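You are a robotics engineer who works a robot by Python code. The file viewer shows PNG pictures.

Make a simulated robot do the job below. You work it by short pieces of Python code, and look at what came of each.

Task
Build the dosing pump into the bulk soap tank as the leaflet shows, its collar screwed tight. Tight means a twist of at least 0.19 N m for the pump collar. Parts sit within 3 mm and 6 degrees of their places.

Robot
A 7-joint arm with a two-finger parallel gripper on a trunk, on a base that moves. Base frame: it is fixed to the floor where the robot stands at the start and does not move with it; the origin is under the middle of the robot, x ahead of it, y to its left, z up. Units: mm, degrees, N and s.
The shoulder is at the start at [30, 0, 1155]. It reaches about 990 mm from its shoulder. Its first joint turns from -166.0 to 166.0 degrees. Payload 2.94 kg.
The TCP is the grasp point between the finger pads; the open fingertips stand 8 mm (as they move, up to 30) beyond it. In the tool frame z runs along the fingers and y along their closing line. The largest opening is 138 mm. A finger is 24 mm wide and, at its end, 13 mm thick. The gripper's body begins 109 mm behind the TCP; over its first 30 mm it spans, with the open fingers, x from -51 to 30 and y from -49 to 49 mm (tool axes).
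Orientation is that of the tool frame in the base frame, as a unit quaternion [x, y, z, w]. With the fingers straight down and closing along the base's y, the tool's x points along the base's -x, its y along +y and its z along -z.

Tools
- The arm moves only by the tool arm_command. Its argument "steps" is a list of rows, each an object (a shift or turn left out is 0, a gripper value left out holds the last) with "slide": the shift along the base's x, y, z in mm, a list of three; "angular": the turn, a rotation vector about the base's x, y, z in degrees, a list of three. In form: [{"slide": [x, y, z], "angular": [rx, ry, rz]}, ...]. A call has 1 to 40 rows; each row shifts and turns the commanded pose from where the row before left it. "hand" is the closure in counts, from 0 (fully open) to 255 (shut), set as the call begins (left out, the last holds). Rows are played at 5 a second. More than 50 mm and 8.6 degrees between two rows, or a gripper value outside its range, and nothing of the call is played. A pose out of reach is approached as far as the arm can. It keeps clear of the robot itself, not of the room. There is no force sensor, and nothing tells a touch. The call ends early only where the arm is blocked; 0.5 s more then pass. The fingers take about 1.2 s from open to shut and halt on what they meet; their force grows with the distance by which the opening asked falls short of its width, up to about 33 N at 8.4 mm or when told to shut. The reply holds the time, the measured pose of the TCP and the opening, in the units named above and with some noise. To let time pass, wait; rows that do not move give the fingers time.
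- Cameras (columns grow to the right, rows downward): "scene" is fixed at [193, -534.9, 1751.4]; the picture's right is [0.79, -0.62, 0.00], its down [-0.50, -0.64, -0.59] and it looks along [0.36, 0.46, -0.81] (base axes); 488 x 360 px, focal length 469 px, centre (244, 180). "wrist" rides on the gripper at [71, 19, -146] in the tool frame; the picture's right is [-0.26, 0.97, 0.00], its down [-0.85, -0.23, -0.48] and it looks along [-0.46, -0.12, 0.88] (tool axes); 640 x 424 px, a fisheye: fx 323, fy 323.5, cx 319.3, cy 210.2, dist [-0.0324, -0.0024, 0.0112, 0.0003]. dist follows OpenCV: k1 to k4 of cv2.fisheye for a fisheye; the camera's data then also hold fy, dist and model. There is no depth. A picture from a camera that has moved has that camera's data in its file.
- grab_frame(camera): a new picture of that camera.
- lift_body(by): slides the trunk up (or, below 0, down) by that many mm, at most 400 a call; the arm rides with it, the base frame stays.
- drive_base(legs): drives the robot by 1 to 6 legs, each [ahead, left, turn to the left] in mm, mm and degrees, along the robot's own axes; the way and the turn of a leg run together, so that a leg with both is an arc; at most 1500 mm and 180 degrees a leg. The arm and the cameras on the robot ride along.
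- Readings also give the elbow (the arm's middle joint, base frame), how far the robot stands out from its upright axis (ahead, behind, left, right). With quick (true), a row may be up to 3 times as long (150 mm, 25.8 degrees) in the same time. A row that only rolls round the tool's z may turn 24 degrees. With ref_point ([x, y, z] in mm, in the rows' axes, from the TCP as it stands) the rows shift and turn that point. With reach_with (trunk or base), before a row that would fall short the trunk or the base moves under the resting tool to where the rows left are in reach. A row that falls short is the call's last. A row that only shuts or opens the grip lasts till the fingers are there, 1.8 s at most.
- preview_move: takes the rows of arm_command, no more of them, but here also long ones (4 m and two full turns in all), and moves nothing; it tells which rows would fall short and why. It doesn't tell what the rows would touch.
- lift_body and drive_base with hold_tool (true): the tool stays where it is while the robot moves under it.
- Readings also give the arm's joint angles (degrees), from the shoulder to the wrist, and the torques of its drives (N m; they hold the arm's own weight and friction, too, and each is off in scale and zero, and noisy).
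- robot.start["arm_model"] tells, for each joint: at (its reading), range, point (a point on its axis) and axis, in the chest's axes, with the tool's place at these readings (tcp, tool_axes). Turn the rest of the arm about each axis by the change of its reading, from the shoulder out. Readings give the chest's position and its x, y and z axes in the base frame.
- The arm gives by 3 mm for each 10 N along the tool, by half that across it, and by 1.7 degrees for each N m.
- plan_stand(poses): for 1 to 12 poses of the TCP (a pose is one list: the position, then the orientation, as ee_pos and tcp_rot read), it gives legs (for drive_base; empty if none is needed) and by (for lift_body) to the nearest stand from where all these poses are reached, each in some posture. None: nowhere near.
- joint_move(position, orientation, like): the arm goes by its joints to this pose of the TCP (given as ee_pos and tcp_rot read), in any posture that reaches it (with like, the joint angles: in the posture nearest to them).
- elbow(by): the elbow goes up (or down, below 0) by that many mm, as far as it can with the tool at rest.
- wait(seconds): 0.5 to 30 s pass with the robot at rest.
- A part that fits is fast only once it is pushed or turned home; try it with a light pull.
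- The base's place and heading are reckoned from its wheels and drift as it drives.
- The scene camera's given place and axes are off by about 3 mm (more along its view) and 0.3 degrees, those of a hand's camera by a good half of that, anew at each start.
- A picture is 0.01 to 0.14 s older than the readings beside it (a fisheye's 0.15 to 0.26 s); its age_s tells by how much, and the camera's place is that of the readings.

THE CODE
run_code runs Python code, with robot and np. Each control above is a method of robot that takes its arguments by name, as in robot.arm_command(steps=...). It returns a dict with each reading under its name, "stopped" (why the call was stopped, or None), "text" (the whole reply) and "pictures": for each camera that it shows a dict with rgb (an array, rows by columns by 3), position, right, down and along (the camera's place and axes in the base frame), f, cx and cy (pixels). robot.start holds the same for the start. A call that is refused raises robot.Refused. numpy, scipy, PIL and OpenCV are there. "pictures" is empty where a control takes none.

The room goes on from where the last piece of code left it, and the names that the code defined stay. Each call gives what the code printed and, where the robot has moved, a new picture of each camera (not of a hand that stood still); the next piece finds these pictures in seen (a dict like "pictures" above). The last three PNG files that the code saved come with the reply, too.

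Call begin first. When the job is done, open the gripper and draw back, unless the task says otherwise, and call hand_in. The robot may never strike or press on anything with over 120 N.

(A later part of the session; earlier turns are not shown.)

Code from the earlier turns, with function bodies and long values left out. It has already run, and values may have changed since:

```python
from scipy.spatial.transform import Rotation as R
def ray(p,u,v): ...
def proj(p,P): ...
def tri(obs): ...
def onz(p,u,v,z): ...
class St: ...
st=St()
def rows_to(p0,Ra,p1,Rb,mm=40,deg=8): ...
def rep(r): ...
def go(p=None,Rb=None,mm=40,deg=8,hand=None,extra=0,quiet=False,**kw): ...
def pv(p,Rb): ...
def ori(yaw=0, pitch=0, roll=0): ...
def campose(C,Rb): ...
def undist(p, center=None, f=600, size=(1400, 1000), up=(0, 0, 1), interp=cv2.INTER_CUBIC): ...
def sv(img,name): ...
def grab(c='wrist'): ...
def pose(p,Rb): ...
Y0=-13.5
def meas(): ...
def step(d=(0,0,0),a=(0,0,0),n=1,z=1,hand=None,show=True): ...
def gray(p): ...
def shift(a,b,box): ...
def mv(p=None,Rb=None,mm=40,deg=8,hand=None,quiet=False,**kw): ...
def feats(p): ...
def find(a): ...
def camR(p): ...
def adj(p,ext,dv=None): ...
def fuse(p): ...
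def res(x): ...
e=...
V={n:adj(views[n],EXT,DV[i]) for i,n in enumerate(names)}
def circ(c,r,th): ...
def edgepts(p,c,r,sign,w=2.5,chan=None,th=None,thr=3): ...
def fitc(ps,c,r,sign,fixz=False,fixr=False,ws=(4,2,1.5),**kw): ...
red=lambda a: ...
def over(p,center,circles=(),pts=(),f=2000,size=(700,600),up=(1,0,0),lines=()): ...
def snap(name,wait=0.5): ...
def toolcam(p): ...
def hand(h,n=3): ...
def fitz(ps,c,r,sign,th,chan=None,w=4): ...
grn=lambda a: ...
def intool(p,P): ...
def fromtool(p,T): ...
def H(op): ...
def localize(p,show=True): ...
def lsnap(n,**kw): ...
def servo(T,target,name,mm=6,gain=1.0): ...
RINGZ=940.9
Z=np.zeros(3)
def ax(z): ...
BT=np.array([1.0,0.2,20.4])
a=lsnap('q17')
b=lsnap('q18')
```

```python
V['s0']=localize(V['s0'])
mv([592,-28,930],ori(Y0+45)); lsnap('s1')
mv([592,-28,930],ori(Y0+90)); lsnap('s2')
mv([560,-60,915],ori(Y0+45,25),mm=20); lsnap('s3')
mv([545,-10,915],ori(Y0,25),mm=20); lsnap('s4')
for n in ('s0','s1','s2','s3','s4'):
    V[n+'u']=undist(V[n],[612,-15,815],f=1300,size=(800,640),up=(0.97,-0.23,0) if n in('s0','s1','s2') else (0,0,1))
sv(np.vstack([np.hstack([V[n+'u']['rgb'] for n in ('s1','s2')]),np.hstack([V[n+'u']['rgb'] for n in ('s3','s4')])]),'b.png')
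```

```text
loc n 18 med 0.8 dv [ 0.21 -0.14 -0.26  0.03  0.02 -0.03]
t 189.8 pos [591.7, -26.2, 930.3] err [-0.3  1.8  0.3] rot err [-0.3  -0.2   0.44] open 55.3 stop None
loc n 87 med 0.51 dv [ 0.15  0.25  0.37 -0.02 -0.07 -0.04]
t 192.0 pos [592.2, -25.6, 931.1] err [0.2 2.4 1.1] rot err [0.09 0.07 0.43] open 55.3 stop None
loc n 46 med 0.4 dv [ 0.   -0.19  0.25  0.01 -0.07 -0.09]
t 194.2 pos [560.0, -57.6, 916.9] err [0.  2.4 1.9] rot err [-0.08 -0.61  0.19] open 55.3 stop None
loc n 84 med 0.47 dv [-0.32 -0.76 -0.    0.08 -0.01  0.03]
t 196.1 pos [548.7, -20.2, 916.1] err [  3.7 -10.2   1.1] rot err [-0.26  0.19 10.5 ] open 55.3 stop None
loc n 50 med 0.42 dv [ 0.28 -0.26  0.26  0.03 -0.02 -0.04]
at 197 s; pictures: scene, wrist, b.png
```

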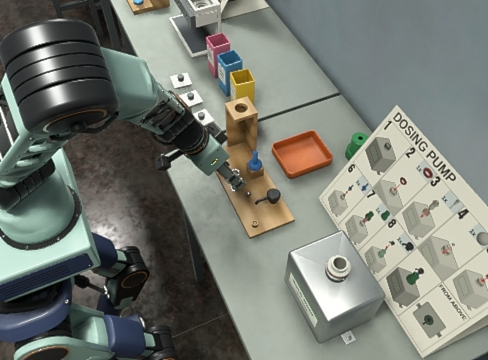

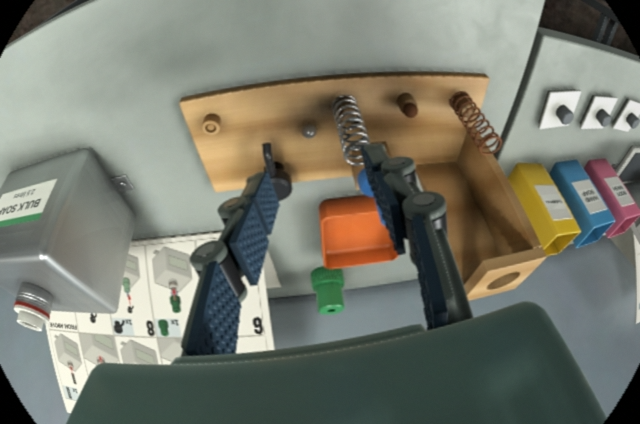

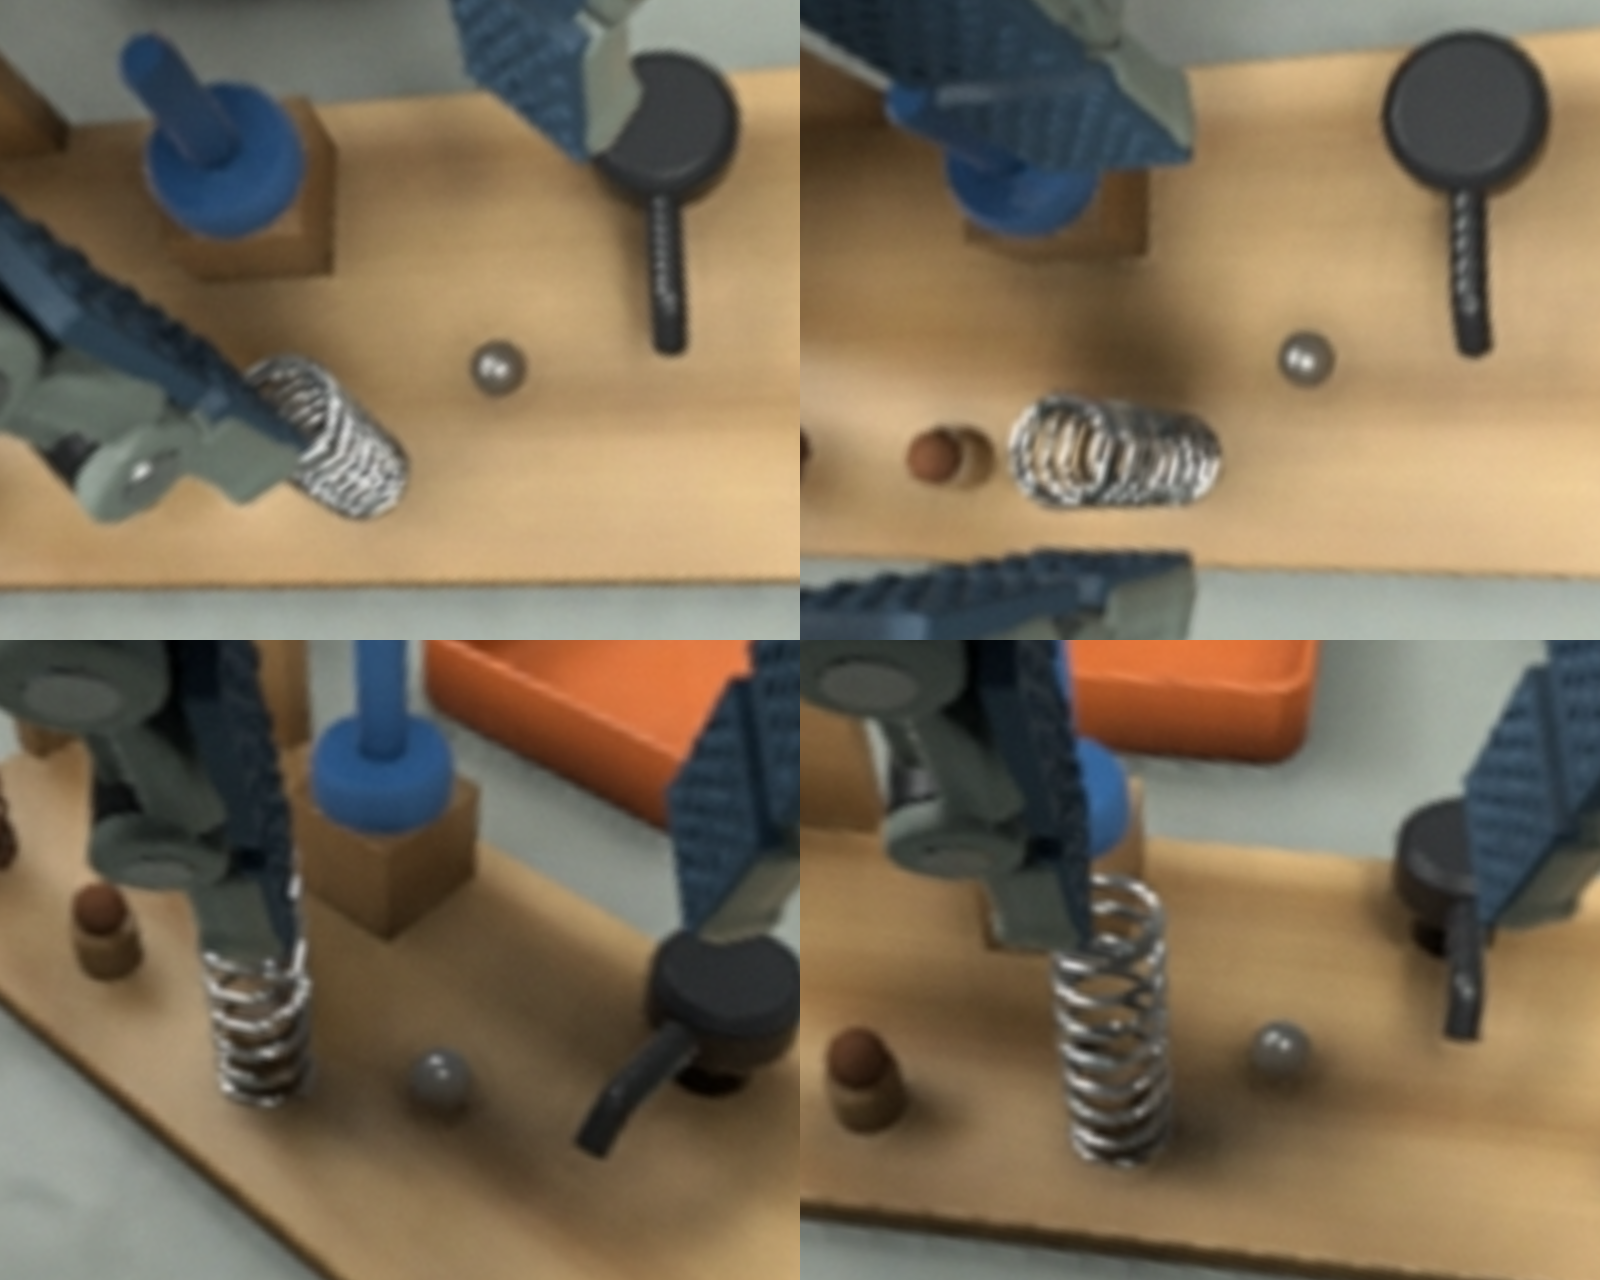

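```python
print(st.r['text'])
def T(*o): return tri([(V[n+'u'],u,v) for n,u,v in o])
print('ball',T(('s1',498,368),('s2',1306-800,358),('s3',440,1079-640),('s4',1280-800,1051-640)))
print('rust ball',T(('s2',933-800,457),('s3',100,908-640),('s4',857-800,1056-640)))
print('piston tip',T(('s1',148,58),('s2',910-800,106)))
print('head top',T(('s2',1466-800,110),('s3',726,975-640)))
print('nozzle tip',T(('s1',671,347),('s2',1473-800,347),('s3',592,1147-640),('s4',1462-800,1034-640)))
print('spring top',T(('s2',1060-800,452),('s4',1110-800,915-640)))
print('spring bot',T(('s1',365,475),('s2',1178-800,461),('s3',263,1075-640),('s4',1118-800,1133-640)))
print('block corner', T(('s1',333,272),('s2',1147-800,254),('s3',388,938-640)))
```

```text
clock: 196.6
ee_pos: [548.7, -20.3, 916.1]
tcp_rot: [0.023, 0.976, -0.007, 0.217]
opening: 55.3
joint angles: [61.6, 36.4, 65.4, 146.7, 67.6, -26.9, -90.3]
joint torques: [-0.09, -10.06, 4.04, -3.12, -0.33, 0.11, -0.16]
elbow: [264.5, -151.8, 1434.0]
trunk travel left (down, up): [-376.0, 78.0]
robot x, y, heading: [147.1, 61.7, -13.5]
stands out: [443.0, 283.0, 283.0, 283.0]
chest position: [146.5, 64.0, 1155.7]
chest axes: [[0.9729, -0.2312, 0.0], [0.2312, 0.9729, 0.0], [0.0, 0.0, 1.0]]
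ball (array([600.9, -31.5, 795.6]), [0.4, 0.1, 0.5, 0.2])
rust ball (array([600. ,  58.3, 806.8]), [0.2, 0.1, 0.1])
piston tip (array([650.9,  10.4, 879.9]), [0.2, 0.2])
head top (array([637.4, -79.9, 819.3]), [0.7, 0.7])
nozzle tip (array([592.3, -68.8, 806.7]), [0.1, 0.3, 0.3, 0.2])
spring top (array([586.2,   4.3, 857.3]), [0.6, 0.6])
spring bot (array([586.4,   5.1, 790.7]), [0.9, 0.3, 0.9, 0.4])
block corner (array([6.357e+02, 6.000e-01, 7.929e+02]), [0.3, 0.2, 0.5])
at 197 s; pictures: none, as the robot has not moved
```

```python
_go=go
def go(p=None,Rb=None,mm=40,deg=8,hand=None,extra=0,quiet=False,**kw):
    r=_go(p,Rb,mm,deg,hand,extra,quiet,**kw)
    pm,Rm=meas()
    if np.linalg.norm(pm-st.p)>8 or (Rm*st.R.inv()).magnitude()>np.radians(2.5):
        print('SHORT!',r['text']); raise RuntimeError('move fell short')
    return r
step((0,0,10))
st.p,st.R=meas()
BALL=np.array([600.9,-31.5,795.6])
Rg=ori(Y0+102)
mv([590,-30,940],ori(Y0+20,10),mm=20)
mv([BALL[0],BALL[1],920],Rg,hand=H(26))
print(st.r['joint angles'])
st.v=lsnap('s5')
# take out the residual tilt of my bookkeeping
e=(Rg*R.from_quat(st.v['q']).inv()).as_rotvec(degrees=True); print('rot err',e)
sv(over(st.v,BALL,[(BALL,6)],f=1200,size=(900,700),up=(0.97,-.23,0)),'b.png')
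```

```text
197.2 [549.3, -20.5, 925.8] [146.7, 63.8, 1155.6] [0.023, 0.976, -0.007, 0.217] 55.3 None
t 198.3 pos [589.6, -28.4, 940.8] err [-0.4  1.6  0.8] rot err [ 0.14  0.24 -0.39] open 55.3 stop None
t 200.1 pos [593.2, -29.7, 931.2] err [-7.7  1.8 11.2] rot err [  4.62  -4.24 -48.03] open 25.9 stop None
SHORT! clock: 200.1
ee_pos: [593.2, -29.7, 931.2]
tcp_rot: [-0.345, 0.937, 0.003, 0.053]
opening: 25.9
joint angles: [59.9, 90.9, 98.2, 121.4, 90.9, -91.9, -172.3]
joint torques: [-0.16, -14.85, 9.0, -0.12, -0.04, 0.01, -0.06]
elbow: [313.5, -280.4, 1155.5]
out of reach, approached as far as the arm can: row 5 (row 5: joint 7 at its end (1 is at the shoulder); short by 1.0 mm and 3.0 degrees)
joints allow a turn about the tool's z of: [340.0, 0.0]
trunk travel left (down, up): [-376.0, 78.0]
robot x, y, heading: [147.1, 61.7, -13.5]
stands out: [504.0, 283.0, 283.0, 360.0]
chest position: [145.8, 64.7, 1155.5]
chest axes: [[0.9729, -0.2312, 0.0], [0.2312, 0.9729, -0.0001], [0.0, 0.0001, 1.0]]
Traceback (most recent call last):
  File "code42", line 14, in <module>
    mv([BALL[0],BALL[1],920],Rg,hand=H(26))
    ~~^^^^^^^^^^^^^^^^^^^^^^^^^^^^^^^^^^^^^
  File "code14", line 3, in mv
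    return go(p,Rb,mm,deg,hand,extra=1,quiet=quiet,**kw)
  File "code42", line 7, in go
    print('SHORT!',r['text']); raise RuntimeError('move fell short')
                               ^^^^^^^^^^^^^^^^^^^^^^^^^^^^^^^^^^^^^
RuntimeError: move fell short
at 200 s; pictures: scene, wrist
```

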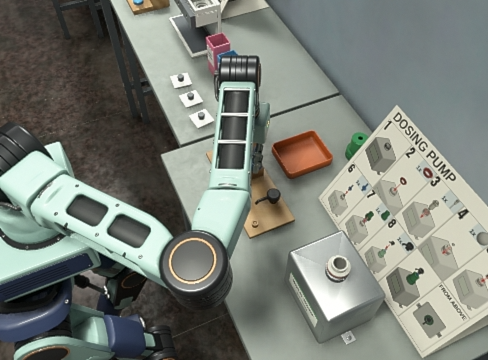

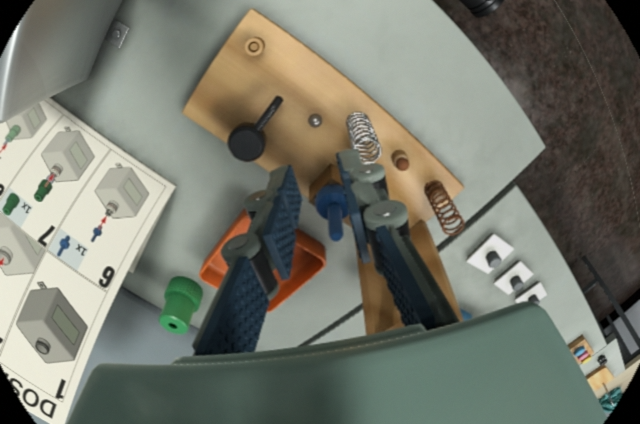

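```python
st.p,st.R=meas()
mv(st.p+[0,0,60],st.R*R.from_euler('z',15,degrees=True),mm=20)
mv([560,-30,1100],mm=30)
print(st.r['joint angles'],st.r['elbow'])
r=robot.joint_move(position=[580,-30,1100],orientation=ori(Y0+30).as_quat().tolist(),like=[-10,15,-15,105,5,60,-30])
print(r['text']); st.r=r
st.p=np.array([580.,-30,1100]); st.R=ori(Y0+30)
```

```text
t 201.3 pos [595.4, -30.2, 991.4] err [ 2.2 -0.5  0.2] rot err [-0.27  0.19  0.13] open 25.9 stop None
t 202.6 pos [563.6, -29.6, 1100.1] err [3.6 0.4 0.1] rot err [-0.11 -0.01  0.14] open 25.9 stop None
[62.1, 75.0, 116.5, 116.5, 113.5, -100.2, -158.0] [292.4, -267.4, 1259.3]
Traceback (most recent call last):
  File "code43", line 6, in <module>
    r=robot.joint_move(position=[580,-30,1100],orientation=ori(Y0+30).as_quat().tolist(),like=[-10,15,-15,105,5,60,-30])
Refused: it found no way there; nothing moved
at 203 s; pictures: scene, wrist
```

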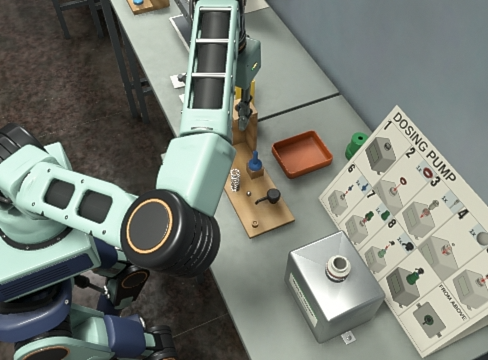

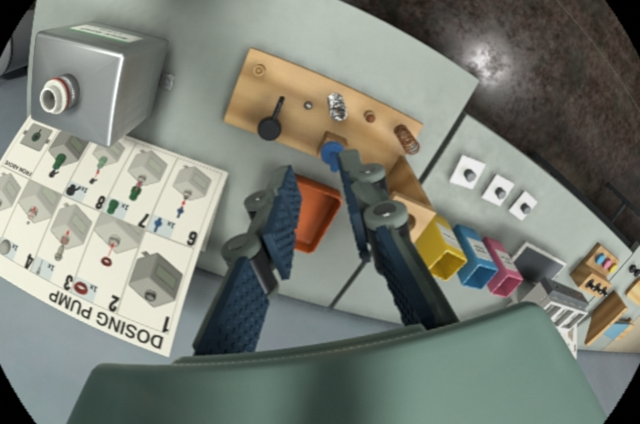

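```python
AM=robot.start['arm_model']
def fk(q,r=None):
    r=r or st.r
    Rc=np.eye(3); t=np.zeros(3); pts=[];axs=[]
    for a,p0,axx,qq in zip(AM['at'],AM['point'],AM['axis'],q):
        p0=np.array(p0); axx=np.array(axx)/np.linalg.norm(axx)
        pts.append(Rc@p0+t); axs.append(Rc@axx)
        Rj=R.from_rotvec(axx*(qq-a),degrees=True).as_matrix()
        t=Rc@(p0-Rj@p0)+t; Rc=Rc@Rj
    C=np.array(r['chest axes']).T; o=np.array(r['chest position'])
    Rt=C@Rc@np.array(AM['tool_axes']).T
    return o+C@(Rc@np.array(AM['tcp'])+t),R.from_matrix(Rt),np.array([o+C@p for p in pts]),np.array([C@a for a in axs])
q0=np.array(st.r['joint angles']); print(fk(q0)[0],fk(q0)[1].as_quat(),st.r['ee_pos'],st.r['tcp_rot'],fk(q0)[2][3])
r=robot.elbow(by=300); print(r['text']); st.r=r
```

```text
[ 562.2020396   -28.58456087 1101.38464341] [-0.2216817   0.97369273  0.00928109  0.05189938] [563.6, -29.6, 1100.1] [-0.221, 0.974, 0.009, 0.052] [ 291.34521101 -267.76923556 1262.70042355]
clock: 203.8
ee_pos: [562.1, -29.6, 1100.3]
tcp_rot: [-0.221, 0.974, 0.009, 0.05]
opening: 25.9
joint angles: [72.2, 50.0, 103.5, 116.5, 130.3, -76.9, -172.2]
joint torques: [0.53, -9.19, 7.32, -5.21, -0.03, 0.2, -0.12]
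elbow: [228.1, -207.5, 1389.3]
out of reach, approached as far as the arm can: row 1
trunk travel left (down, up): [-376.0, 78.0]
robot x, y, heading: [147.1, 61.7, -13.5]
stands out: [470.0, 283.0, 283.0, 323.0]
chest position: [146.1, 64.0, 1155.1]
chest axes: [[0.9729, -0.2312, 0.0002], [0.2312, 0.9729, -0.0002], [-0.0002, 0.0003, 1.0]]
at 204 s; pictures: scene, wrist
```

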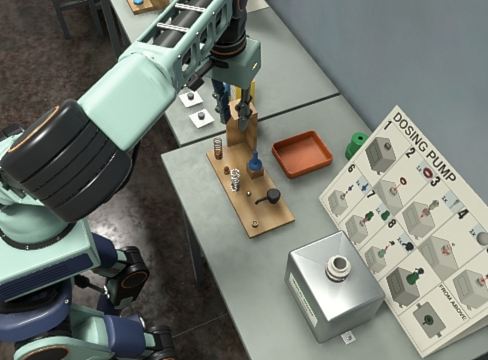

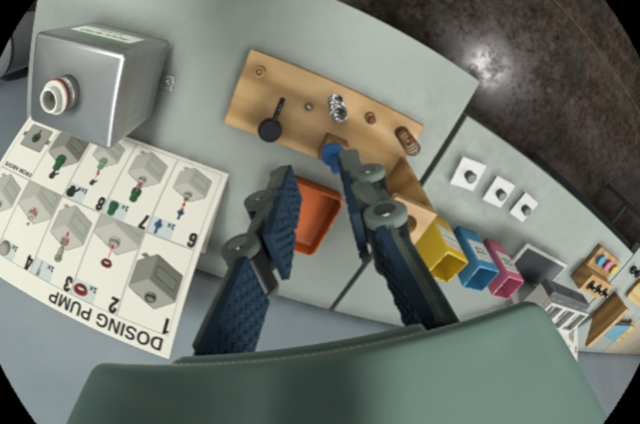

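```python
def uvz(P): return np.array([0.972*P[0]-0.2337*P[1],0.2337*P[0]+0.972*P[1],P[2]])
q0=np.array(st.r['joint angles'])
way=[q0,np.array([55,25,70,120,130,-35,-160.]),np.array([35,12,40,122,110,-8,-135.]),np.array([15,10,15,122,0,10,-30.]),np.array([0,15,-5,110,5,55,-30.])]
for a,b in zip(way[:-1],way[1:]):
    for s in np.linspace(0,1,4):
        P,Rt,pts,_=fk(a+(b-a)*s); print(uvz(P).round(),uvz(pts[3]).round(),Rt.apply([0,0,1]).round(2))
    print()
```

```text
[ 553.  103. 1100.] [ 272. -151. 1393.] [ 0.09  0.04 -0.99]
[ 586.  124. 1067.] [ 284. -108. 1425.] [ 0.17  0.   -0.99]
[ 620.  131. 1048.] [ 286.  -63. 1453.] [ 0.27 -0.04 -0.96]
[ 657.  127. 1051.] [ 277.  -18. 1476.] [ 0.4  -0.09 -0.91]

[ 657.  127. 1051.] [ 277.  -18. 1476.] [ 0.4  -0.09 -0.91]
[ 688.  117. 1059.] [ 274.   10. 1486.] [ 0.51 -0.14 -0.85]
[ 712.  111. 1079.] [ 266.   35. 1494.] [ 0.61 -0.16 -0.78]
[ 729.  112. 1108.] [ 252.   57. 1502.] [ 0.7  -0.15 -0.7 ]

[ 729.  112. 1108.] [ 252.   57. 1502.] [ 0.7  -0.15 -0.7 ]
[ 739.  122. 1118.] [ 253.   65. 1502.] [ 0.75 -0.1  -0.66]
[ 727.  126. 1105.] [ 253.   73. 1503.] [ 0.71 -0.06 -0.7 ]
[ 704.   99. 1084.] [ 251.   81. 1504.] [ 0.61 -0.11 -0.78]

[ 704.   99. 1084.] [ 251.   81. 1504.] [ 0.61 -0.11 -0.78]
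[ 671.   87. 1059.] [ 262.   83. 1501.] [ 0.43 -0.08 -0.9 ]
[ 632.   81. 1048.] [ 273.   88. 1498.] [ 0.22 -0.02 -0.97]
[ 590.   78. 1050.] [ 283.   94. 1494.] [ 0.02  0.05 -1.  ]
at 204 s; pictures: none, as the robot has not moved
```

```python
for q in way[1:]:
    P,Rt,_,_=fk(q)
    r=robot.joint_move(position=P.tolist(),orientation=Rt.as_quat().tolist(),like=q.tolist()); st.r=r
    print(r['joint angles'],r['ee_pos'],P.round(1),r['stopped'])
st.p=P;st.R=Rt
mv([590,-30,1040],ori(Y0+45)); print(st.r['joint angles'],st.r['elbow'])
```

```text
[56.1, 26.7, 72.0, 119.8, 127.9, -36.7, -158.3] [667.6, -30.5, 1051.1] [ 668.5  -29.9 1050.7] None
[37.9, 12.6, 43.2, 121.9, 108.5, -8.7, -134.1] [735.1, -61.8, 1107.4] [ 735.   -61.6 1108.6] None
[12.8, 9.9, 12.3, 122.1, 4.2, 9.9, -34.0] [707.7, -69.0, 1083.5] [ 708.   -68.4 1084.1] None
[0.3, 15.1, -4.8, 110.0, 5.0, 54.9, -30.2] [592.1, -62.0, 1051.1] [ 592.1  -62.4 1050. ] None
t 212.8 pos [591.5, -30.5, 1040.3] err [ 1.5 -0.5  0.3] rot err [-0.19 -0.17  0.19] open 25.9 stop None
[-1.9, 14.6, -0.4, 112.5, -0.1, 52.8, -43.5] [297.2, 31.2, 1494.0]
at 213 s; pictures: scene, wrist
```

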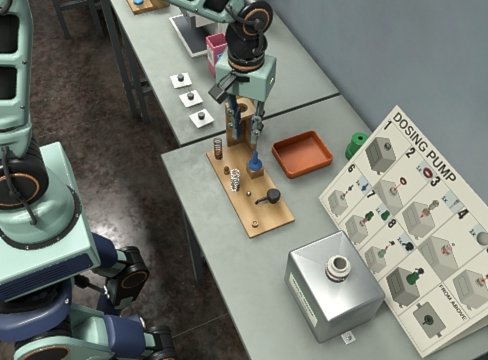

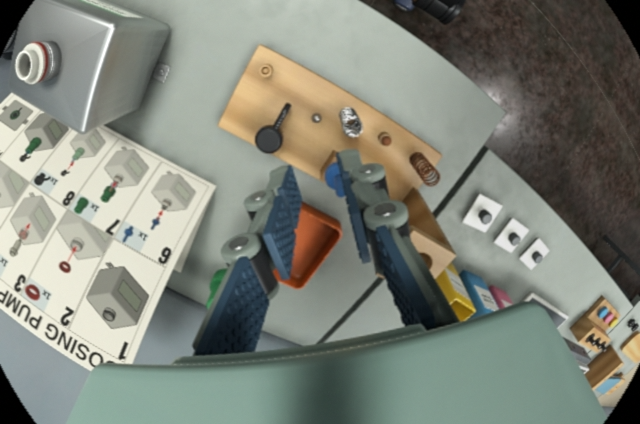

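```python
mv([BALL[0],BALL[1],960],Rg)
mv([BALL[0],BALL[1],905],Rg,mm=15)
print(st.r['joint angles'])
st.v=lsnap('s5'); print(st.v['ee'],(Rg*R.from_quat(st.v['q']).inv()).as_rotvec(degrees=True))
sv(over(st.v,BALL,[(BALL,6),([586.3,4.7,857],10),([637.4,-79.9,819.3],16)],f=1200,size=(900,700),up=(0.97,-.23,0)),'b.png')
```

```text
t 215.1 pos [600.0, -31.7, 959.2] err [-0.9 -0.2 -0.8] rot err [-0.16  0.    0.04] open 25.9 stop None
t 216.3 pos [600.6, -31.0, 904.4] err [-0.3  0.5 -0.6] rot err [-0.16  0.    0.04] open 25.9 stop None
[5.8, 30.7, 8.8, 115.9, -8.2, 33.8, -93.2]
loc n 21 med 0.58 dv [ 0.61  0.15  0.3   0.04 -0.07 -0.1 ]
[601.3285526  -32.32903139 904.80227744] [0.17890739 0.1209882  0.10221117]
at 217 s; pictures: scene, wrist, b.png
```

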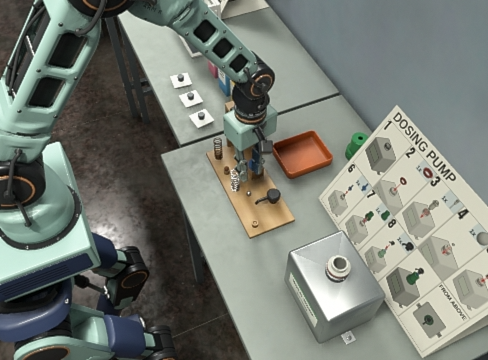

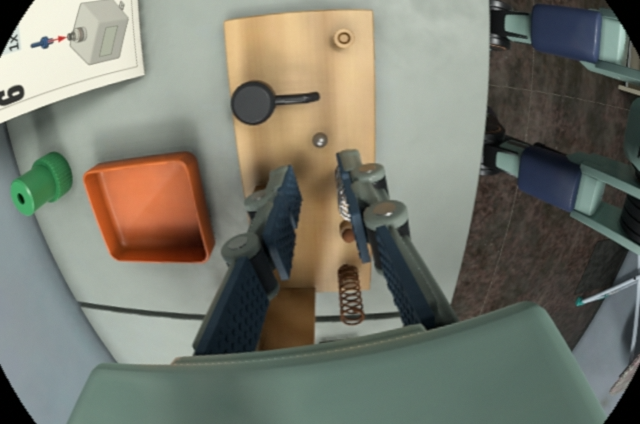

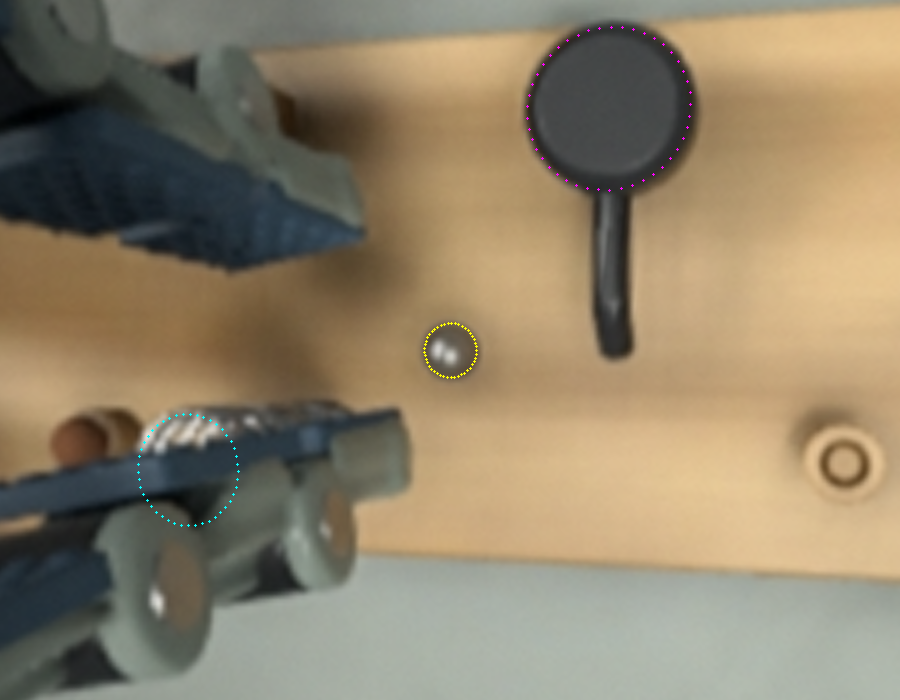

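```python
servo(Z,[BALL[0],BALL[1],865],'s6',mm=10)
servo(Z,[BALL[0],BALL[1],838],'s7',mm=7)
p=st.v
print(intool(p,BALL))
sv(np.hstack([over(V[n],BALL,[(BALL,6)],[fromtool(V[n],[0,0,30])],f=1600,size=(700,700),up=(0,1,0)) for n in ('s6','s7')]),'b.png')
```

```text
loc n 8 med 0.43 dv [-0.12 -0.42 -0.18  0.04 -0.02 -0.09]
now [600.2 -32.  864.8] target [600.9 -31.5 865. ] open 25.9 tau [0.01, -16.98, 0.34, -4.39, 0.03, 0.05, -0.08]
few matches 3
now [602.  -31.9 838.1] target [600.9 -31.5 838. ] open 25.9 tau [-0.05, -18.06, 0.15, -3.7, 0.07, -0.03, -0.12]
[-0.48745311  1.10139234 42.49200594]
at 220 s; pictures: scene, wrist, b.png
```

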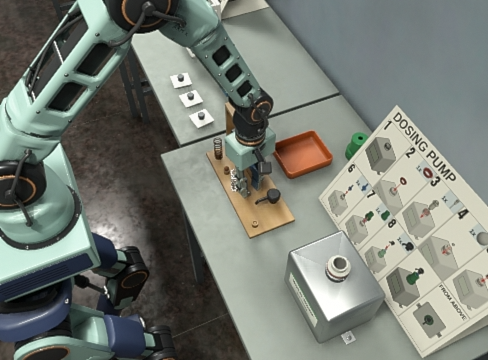

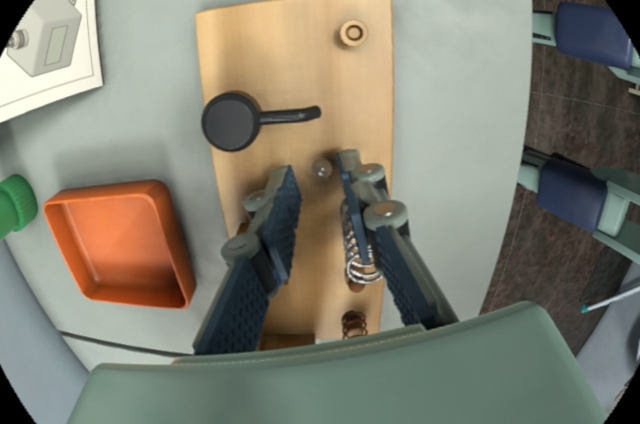

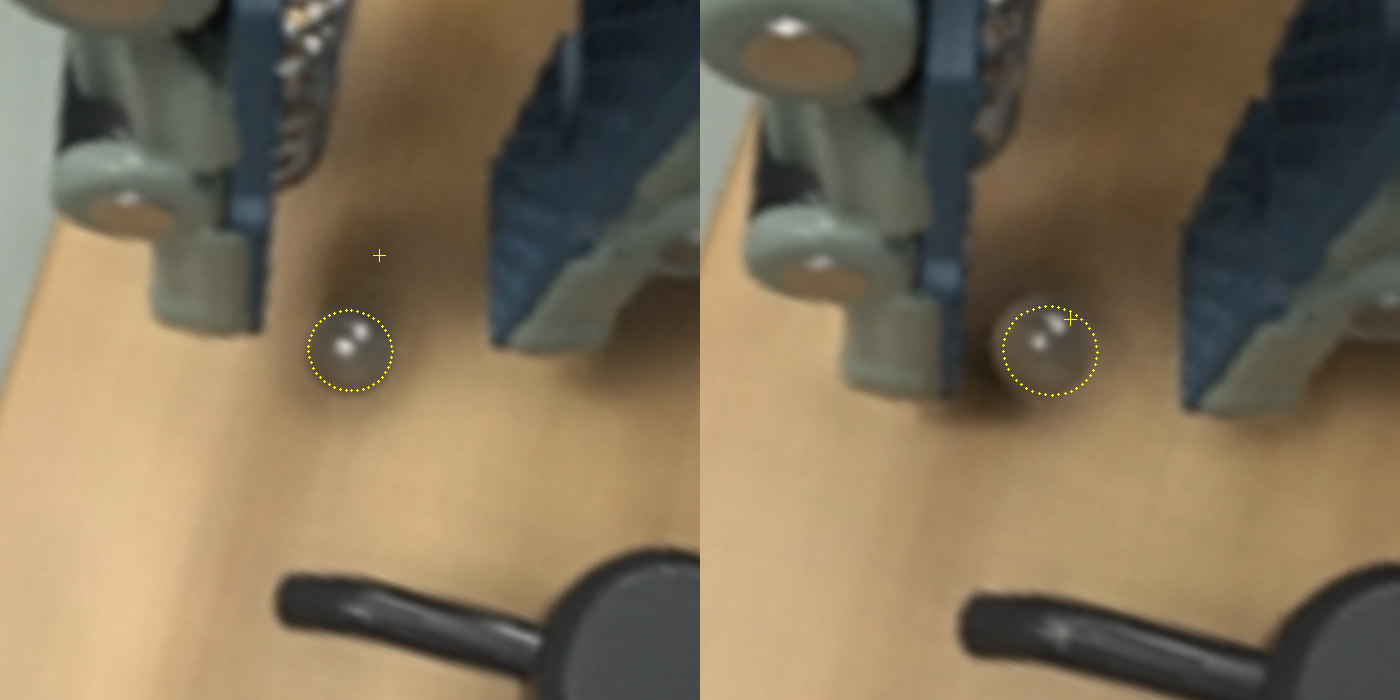

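```python
mv(st.p+[-1.9,0.9,-10],mm=4)
mv(st.p+[0,0,-6.3],mm=3)
p=snap('s8'); print(p['ee'],st.r['joint torques'])
t=toolcam(p)
sv(over(t,[0,0,26],pts=[[0,0,26],[11,13,29.5],[11,-13,29.5]],f=2000,size=(900,700),up=(-1,0,0)),'b.png')
```

```text
t 221.1 pos [600.5, -28.8, 827.5] err [ 1.2  0.5 -0.9] rot err [-0.16  0.    0.04] open 25.9 stop None
t 222.2 pos [600.4, -29.2, 822.6] err [1.1 0.1 0.5] rot err [-0.16  0.    0.04] open 25.9 stop None
[600.14830721 -29.9705626  821.83686809] [-0.27, -17.35, 0.35, -3.46, -0.07, 0.01, -0.11]
at 223 s; pictures: scene, wrist, b.png
```

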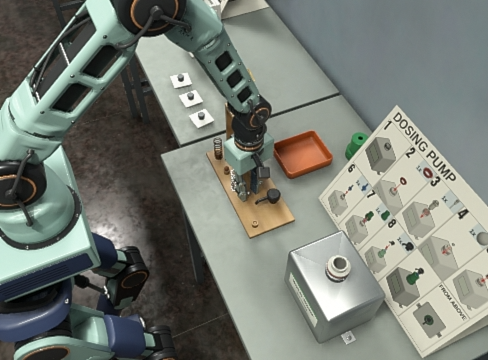

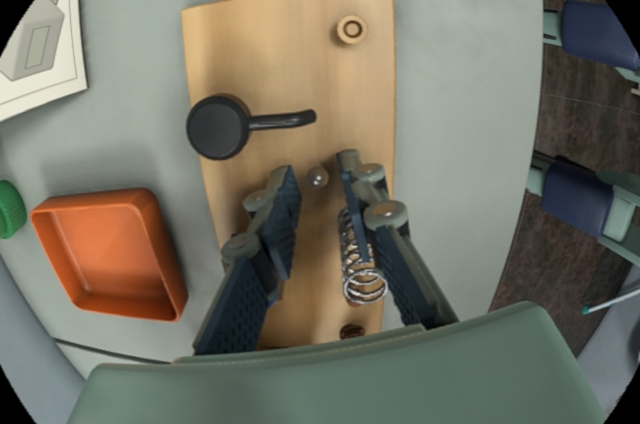

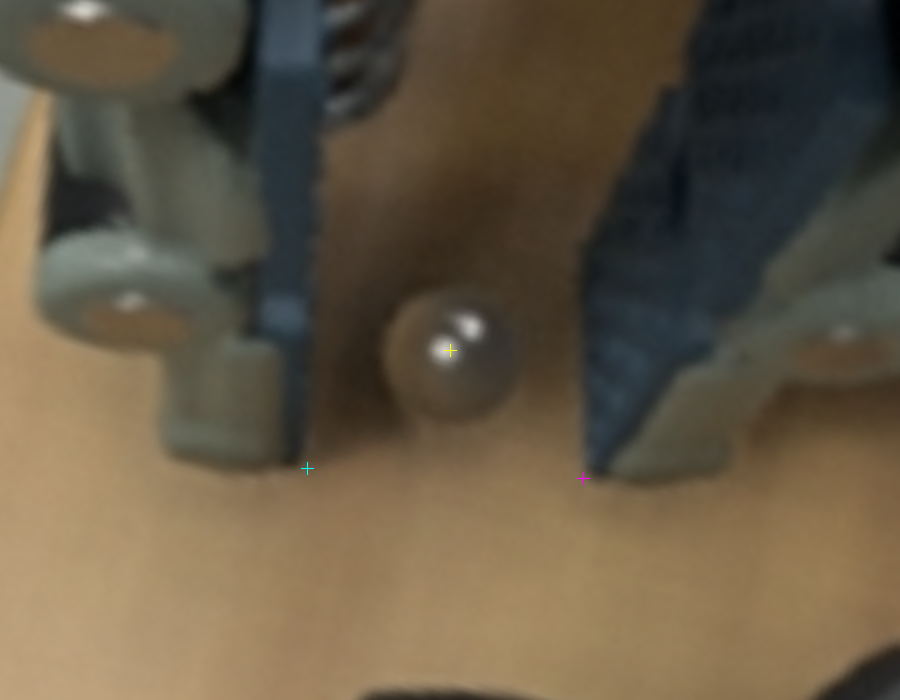

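```python
mv(st.p+[0,0,-1.3],mm=3)
hand(H(16),3); hand(H(8),4)
p=snap('s9'); print(p['ee'],st.r['joint torques'])
mv(st.p+[0,0,15],mm=4)
p=snap('s10'); print(p['open'])
sv(np.hstack([over(toolcam(V[n]),[0,0,26],pts=[[0,0,25]],f=2000,size=(700,700),up=(-1,0,0)) for n in ('s9','s10')]),'b.png')
```

```text
t 223.2 pos [599.4, -29.8, 821.5] err [ 0.1 -0.5  0.7] rot err [-0.16  0.    0.04] open 25.9 stop None
hand 225 opening 16.3 [599.5, -29.8, 821.5]
hand 240 opening 13.0 [599.0, -29.5, 821.4]
[599.4772789  -29.52347819 821.30643911] [0.29, -17.4, 0.08, -3.2, 0.03, 0.03, -0.07]
t 227.0 pos [599.4, -28.8, 836.2] err [0.1 0.5 0.4] rot err [-0.08 -0.08  0.04] open 13.0 stop None
13.0
at 228 s; pictures: scene, wrist, b.png
```

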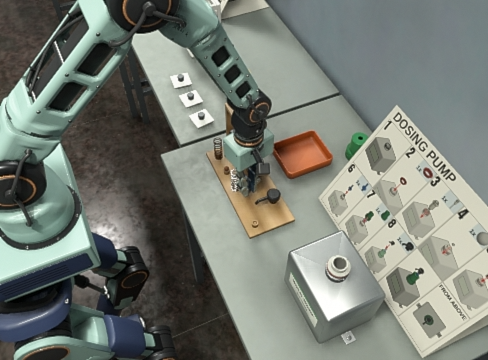

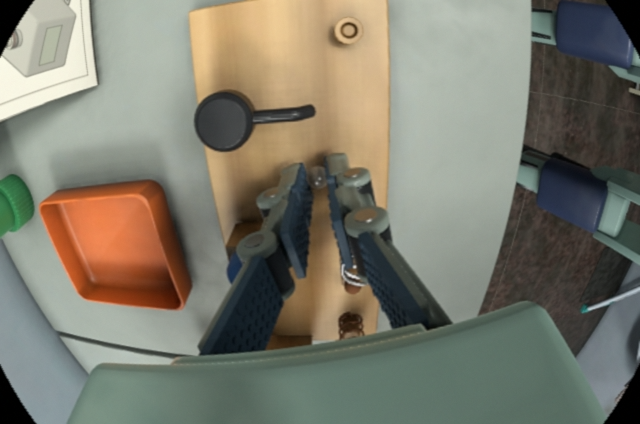

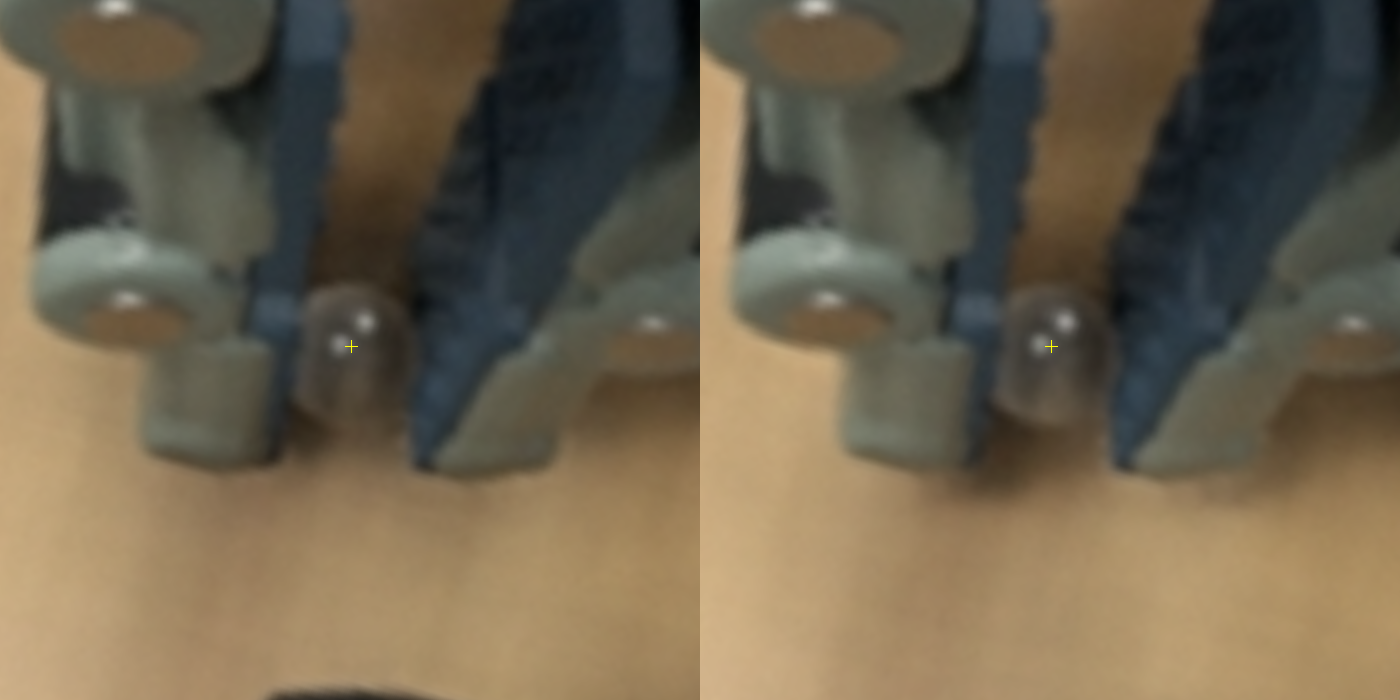

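```python
AX=np.array([569.3,-341.2,0]); TOP=955.3
mv(st.p+[0,0,70],mm=12)
mv([595,-60,1030],ori(Y0+70),mm=25)
mv(ax(1030),ori(Y0),mm=25)
st.v=lsnap('s11'); print(st.v['open'])
BL=np.array([0.5,0,25.5])
servo(BL,ax(975),'s12',mm=8)
servo(BL,ax(961.5),'s13',mm=4)
p=st.v
sv(over(p,ax(955),[(ax(TOP),12.7)],[fromtool(p,BL)],f=2000,size=(900,700),up=(0,0,1)),'b.png')
```

```text
t 229.2 pos [599.6, -29.6, 904.9] err [ 0.3 -0.3 -0.9] rot err [0.   0.16 0.04] open 13.0 stop None
t 231.0 pos [596.1, -60.8, 1030.4] err [ 1.1 -0.8  0.4] rot err [ 0.26  0.01 -0.04] open 13.0 stop None
t 233.9 pos [568.6, -340.6, 1029.9] err [-0.7  0.6 -0.1] rot err [ 0.1  -0.13  0.29] open 13.0 stop None
loc n 141 med 0.44 dv [ 0.1  -0.21 -0.1   0.08 -0.03 -0.01]
13.0
loc n 122 med 0.48 dv [-0.22 -0.9   0.56 -0.04  0.05  0.03]
now [ 569.6 -341.3  974.7] target [ 569.3 -341.2  975. ] open 13.0 tau [-0.36, -20.32, -2.1, -6.64, 0.03, 0.02, -0.09]
loc n 118 med 0.43 dv [ 0.28 -0.42  0.23 -0.02 -0.01  0.  ]
now [ 569.9 -341.5  961.8] target [ 569.3 -341.2  961.5] open 13.0 tau [0.18, -20.53, -2.34, -6.84, 0.03, 0.04, -0.09]
at 238 s; pictures: scene, wrist, b.png
```

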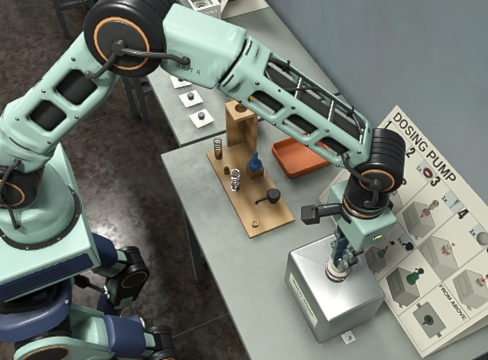

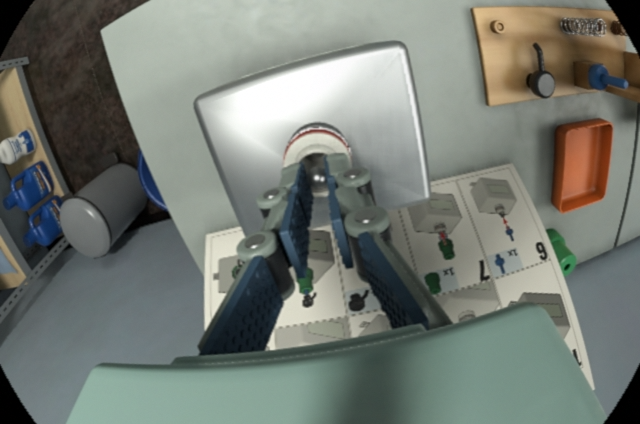

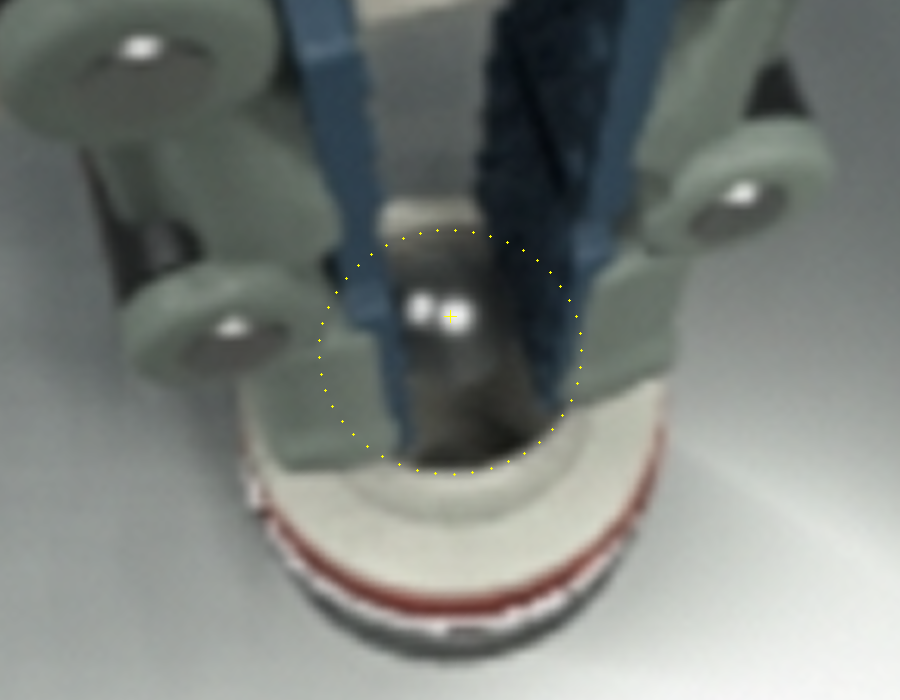

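```python
mv(st.p+[-0.5,0,-1],mm=3)
hand(H(19),4); robot.wait(seconds=1)
mv(st.p+[0,0,25],mm=10); hand(H(70),3)
Rb=ori(Y0,-10); C=ax(1160)
mv(campose(C,Rb),Rb,mm=20)
p=lsnap('s14'); print(p['position'])
sv(over(p,ax(900),[(ax(TOP),12.7)],f=3000,size=(900,700),up=(1,0,0)),'b.png')
```

```text
t 238.2 pos [569.4, -341.1, 986.2] err [ 0.4 -0.5  0.4] rot err [ 0.09 -0.24 -0.17] open 13.0 stop None
hand 220 opening 18.8 [569.5, -341.1, 986.2]
t 241.3 pos [570.3, -341.0, 1010.5] err [ 1.3 -0.4 -0.3] rot err [-0.03 -0.23 -0.17] open 18.8 stop None
hand 126 opening 69.3 [569.8, -340.7, 1010.0]
t 244.0 pos [609.2, -370.6, 1004.5] err [ 1.  -0.5  0.6] rot err [ 0.18 -0.08 -0.13] open 69.3 stop None
loc n 160 med 0.37 dv [-0.76  0.74 -0.89 -0.02  0.04  0.01]
[ 571.48487467 -341.1662771  1161.41568969]
at 244 s; pictures: scene, wrist, b.png
```

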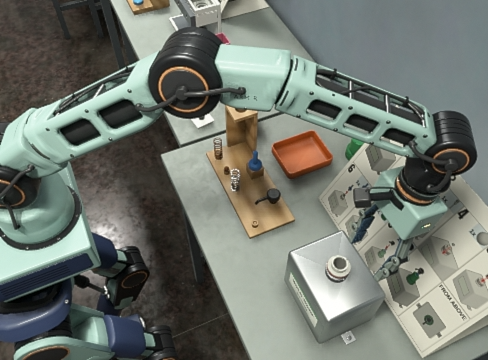

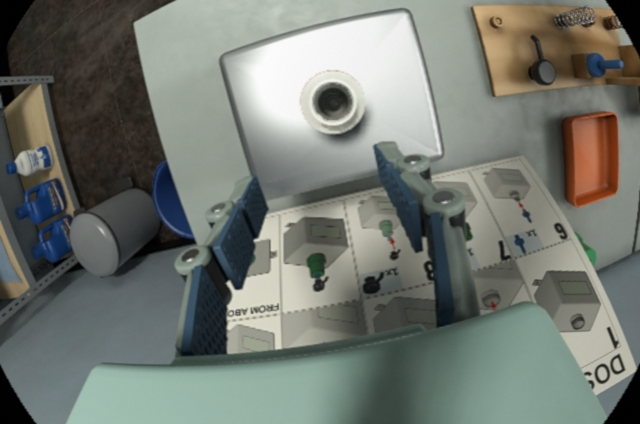

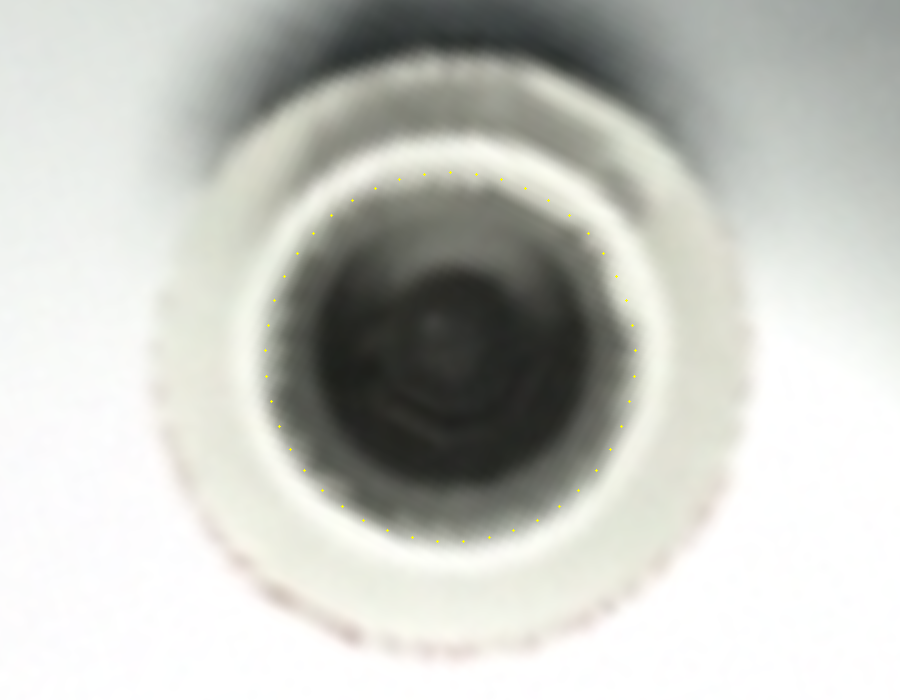

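```python
SPR=np.array([586.3,4.7,857.3])
mv([600,-280,1040],ori(Y0),hand=H(42))
mv([SPR[0],SPR[1],980],ori(Y0))
mv([SPR[0],SPR[1],925],mm=15); a=lsnap('t0')
mv([SPR[0],SPR[1],925],ori(Y0+60)); b=lsnap('t1')
mv([SPR[0],SPR[1],905],ori(Y0)); c=lsnap('t2')
sv(np.hstack([over(V[n],SPR-[0,0,25],[(SPR,10),(SPR-[0,0,67],10)],f=1800,size=(520,700),up=(0,0,1)) for n in ('t0','t1','t2')]),'b.png')
```

```text
t 245.5 pos [601.6, -281.0, 1039.7] err [ 1.6 -1.  -0.3] rot err [-0.21  0.14 -0.05] open 42.5 stop None
t 247.7 pos [586.4, 6.1, 979.9] err [ 0.1  1.4 -0.1] rot err [-0.09  0.24 -0.17] open 42.5 stop None
t 249.0 pos [587.7, 4.7, 923.0] err [ 1.4  0.  -2. ] rot err [-0.2   0.25 -0.05] open 42.5 stop None
loc n 10 med 0.54 dv [ 0.05 -0.14 -0.04  0.07 -0.   -0.04]
t 251.6 pos [586.4, 4.0, 925.0] err [ 0.1 -0.7  0. ] rot err [-0.11 -0.05  0.17] open 42.5 stop None
loc n 49 med 0.32 dv [ 0.21  0.17  0.03  0.06 -0.07  0.04]
t 254.2 pos [587.9, 5.1, 905.2] err [1.6 0.4 0.2] rot err [ 0.11 -0.01 -0.17] open 42.5 stop None
loc n 11 med 0.53 dv [-0.14  0.08  0.01  0.03 -0.01 -0.03]
at 255 s; pictures: scene, wrist, b.png
```

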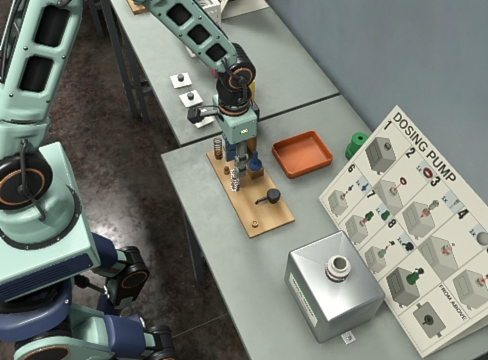

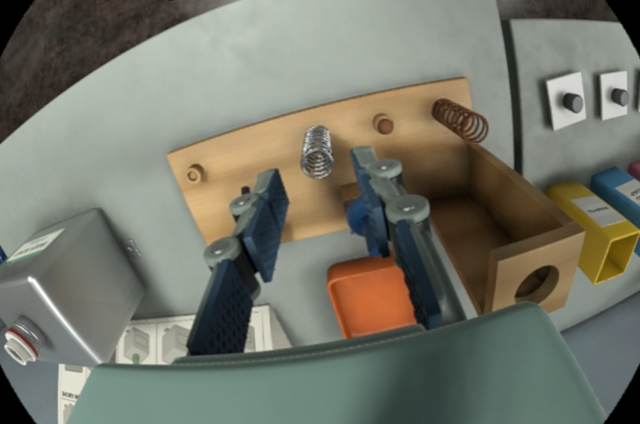

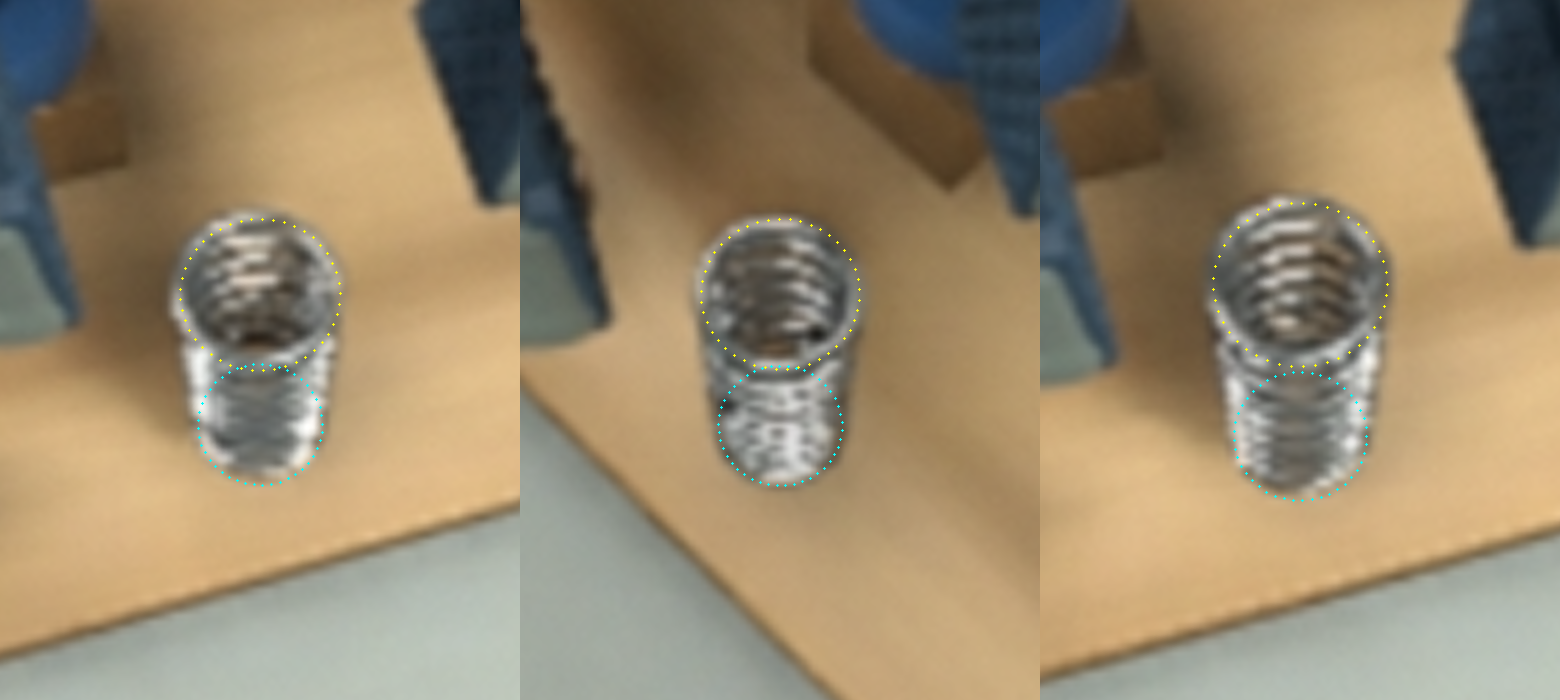

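```python
SPR=np.array([586.5,5.0,858]); st.v=V['t2']
servo(Z,[SPR[0],SPR[1],887],'t3',mm=6)
servo(Z,[SPR[0],SPR[1],875.5],'t4',mm=4)
hand(H(27),3); hand(H(17),4)
p=lsnap('t5'); ST=intool(p,SPR); print(ST)
mv(st.p+[0,0,35],mm=5)
p=lsnap('t6'); print(p['open'])
sv(np.hstack([over(V[n],fromtool(V[n],ST)-[0,0,25],[(fromtool(V[n],ST),10.5),(fromtool(V[n],ST)-[0,0,68],10.5)],f=1800,size=(520,700),up=(0,0,1)) for n in ('t4','t5','t6')]),'b.png')
```

```text
few matches 7
now [586.9   5.4 887.6] target [586.5   5.  887. ] open 42.5 tau [-0.09, -16.0, -0.93, -4.45, 0.0, -0.03, -0.11]
loc n 8 med 0.68 dv [ 0.66 -0.13 -0.09  0.05 -0.04 -0.  ]
now [585.7   4.1 875.8] target [586.5   5.  875.5] open 42.5 tau [0.45, -15.65, -1.34, -4.14, -0.02, 0.03, -0.09]
hand 205 opening 27.2 [584.8, 4.8, 876.4]
hand 224 opening 22.1 [584.8, 4.8, 876.4]
loc n 8 med 0.76 dv [ 0.76 -0.06 -0.14  0.05 -0.04  0.01]
[-0.5369908   0.91682831 17.71176934]
t 262.4 pos [585.5, 4.9, 910.6] err [1.2 0.1 0.2] rot err [ 0.11 -0.01  0.17] open 22.1 stop None
loc n 9 med 0.66 dv [-0.53 -0.51  0.06 -0.04  0.03 -0.09]
22.1
at 263 s; pictures: scene, wrist, b.png
```

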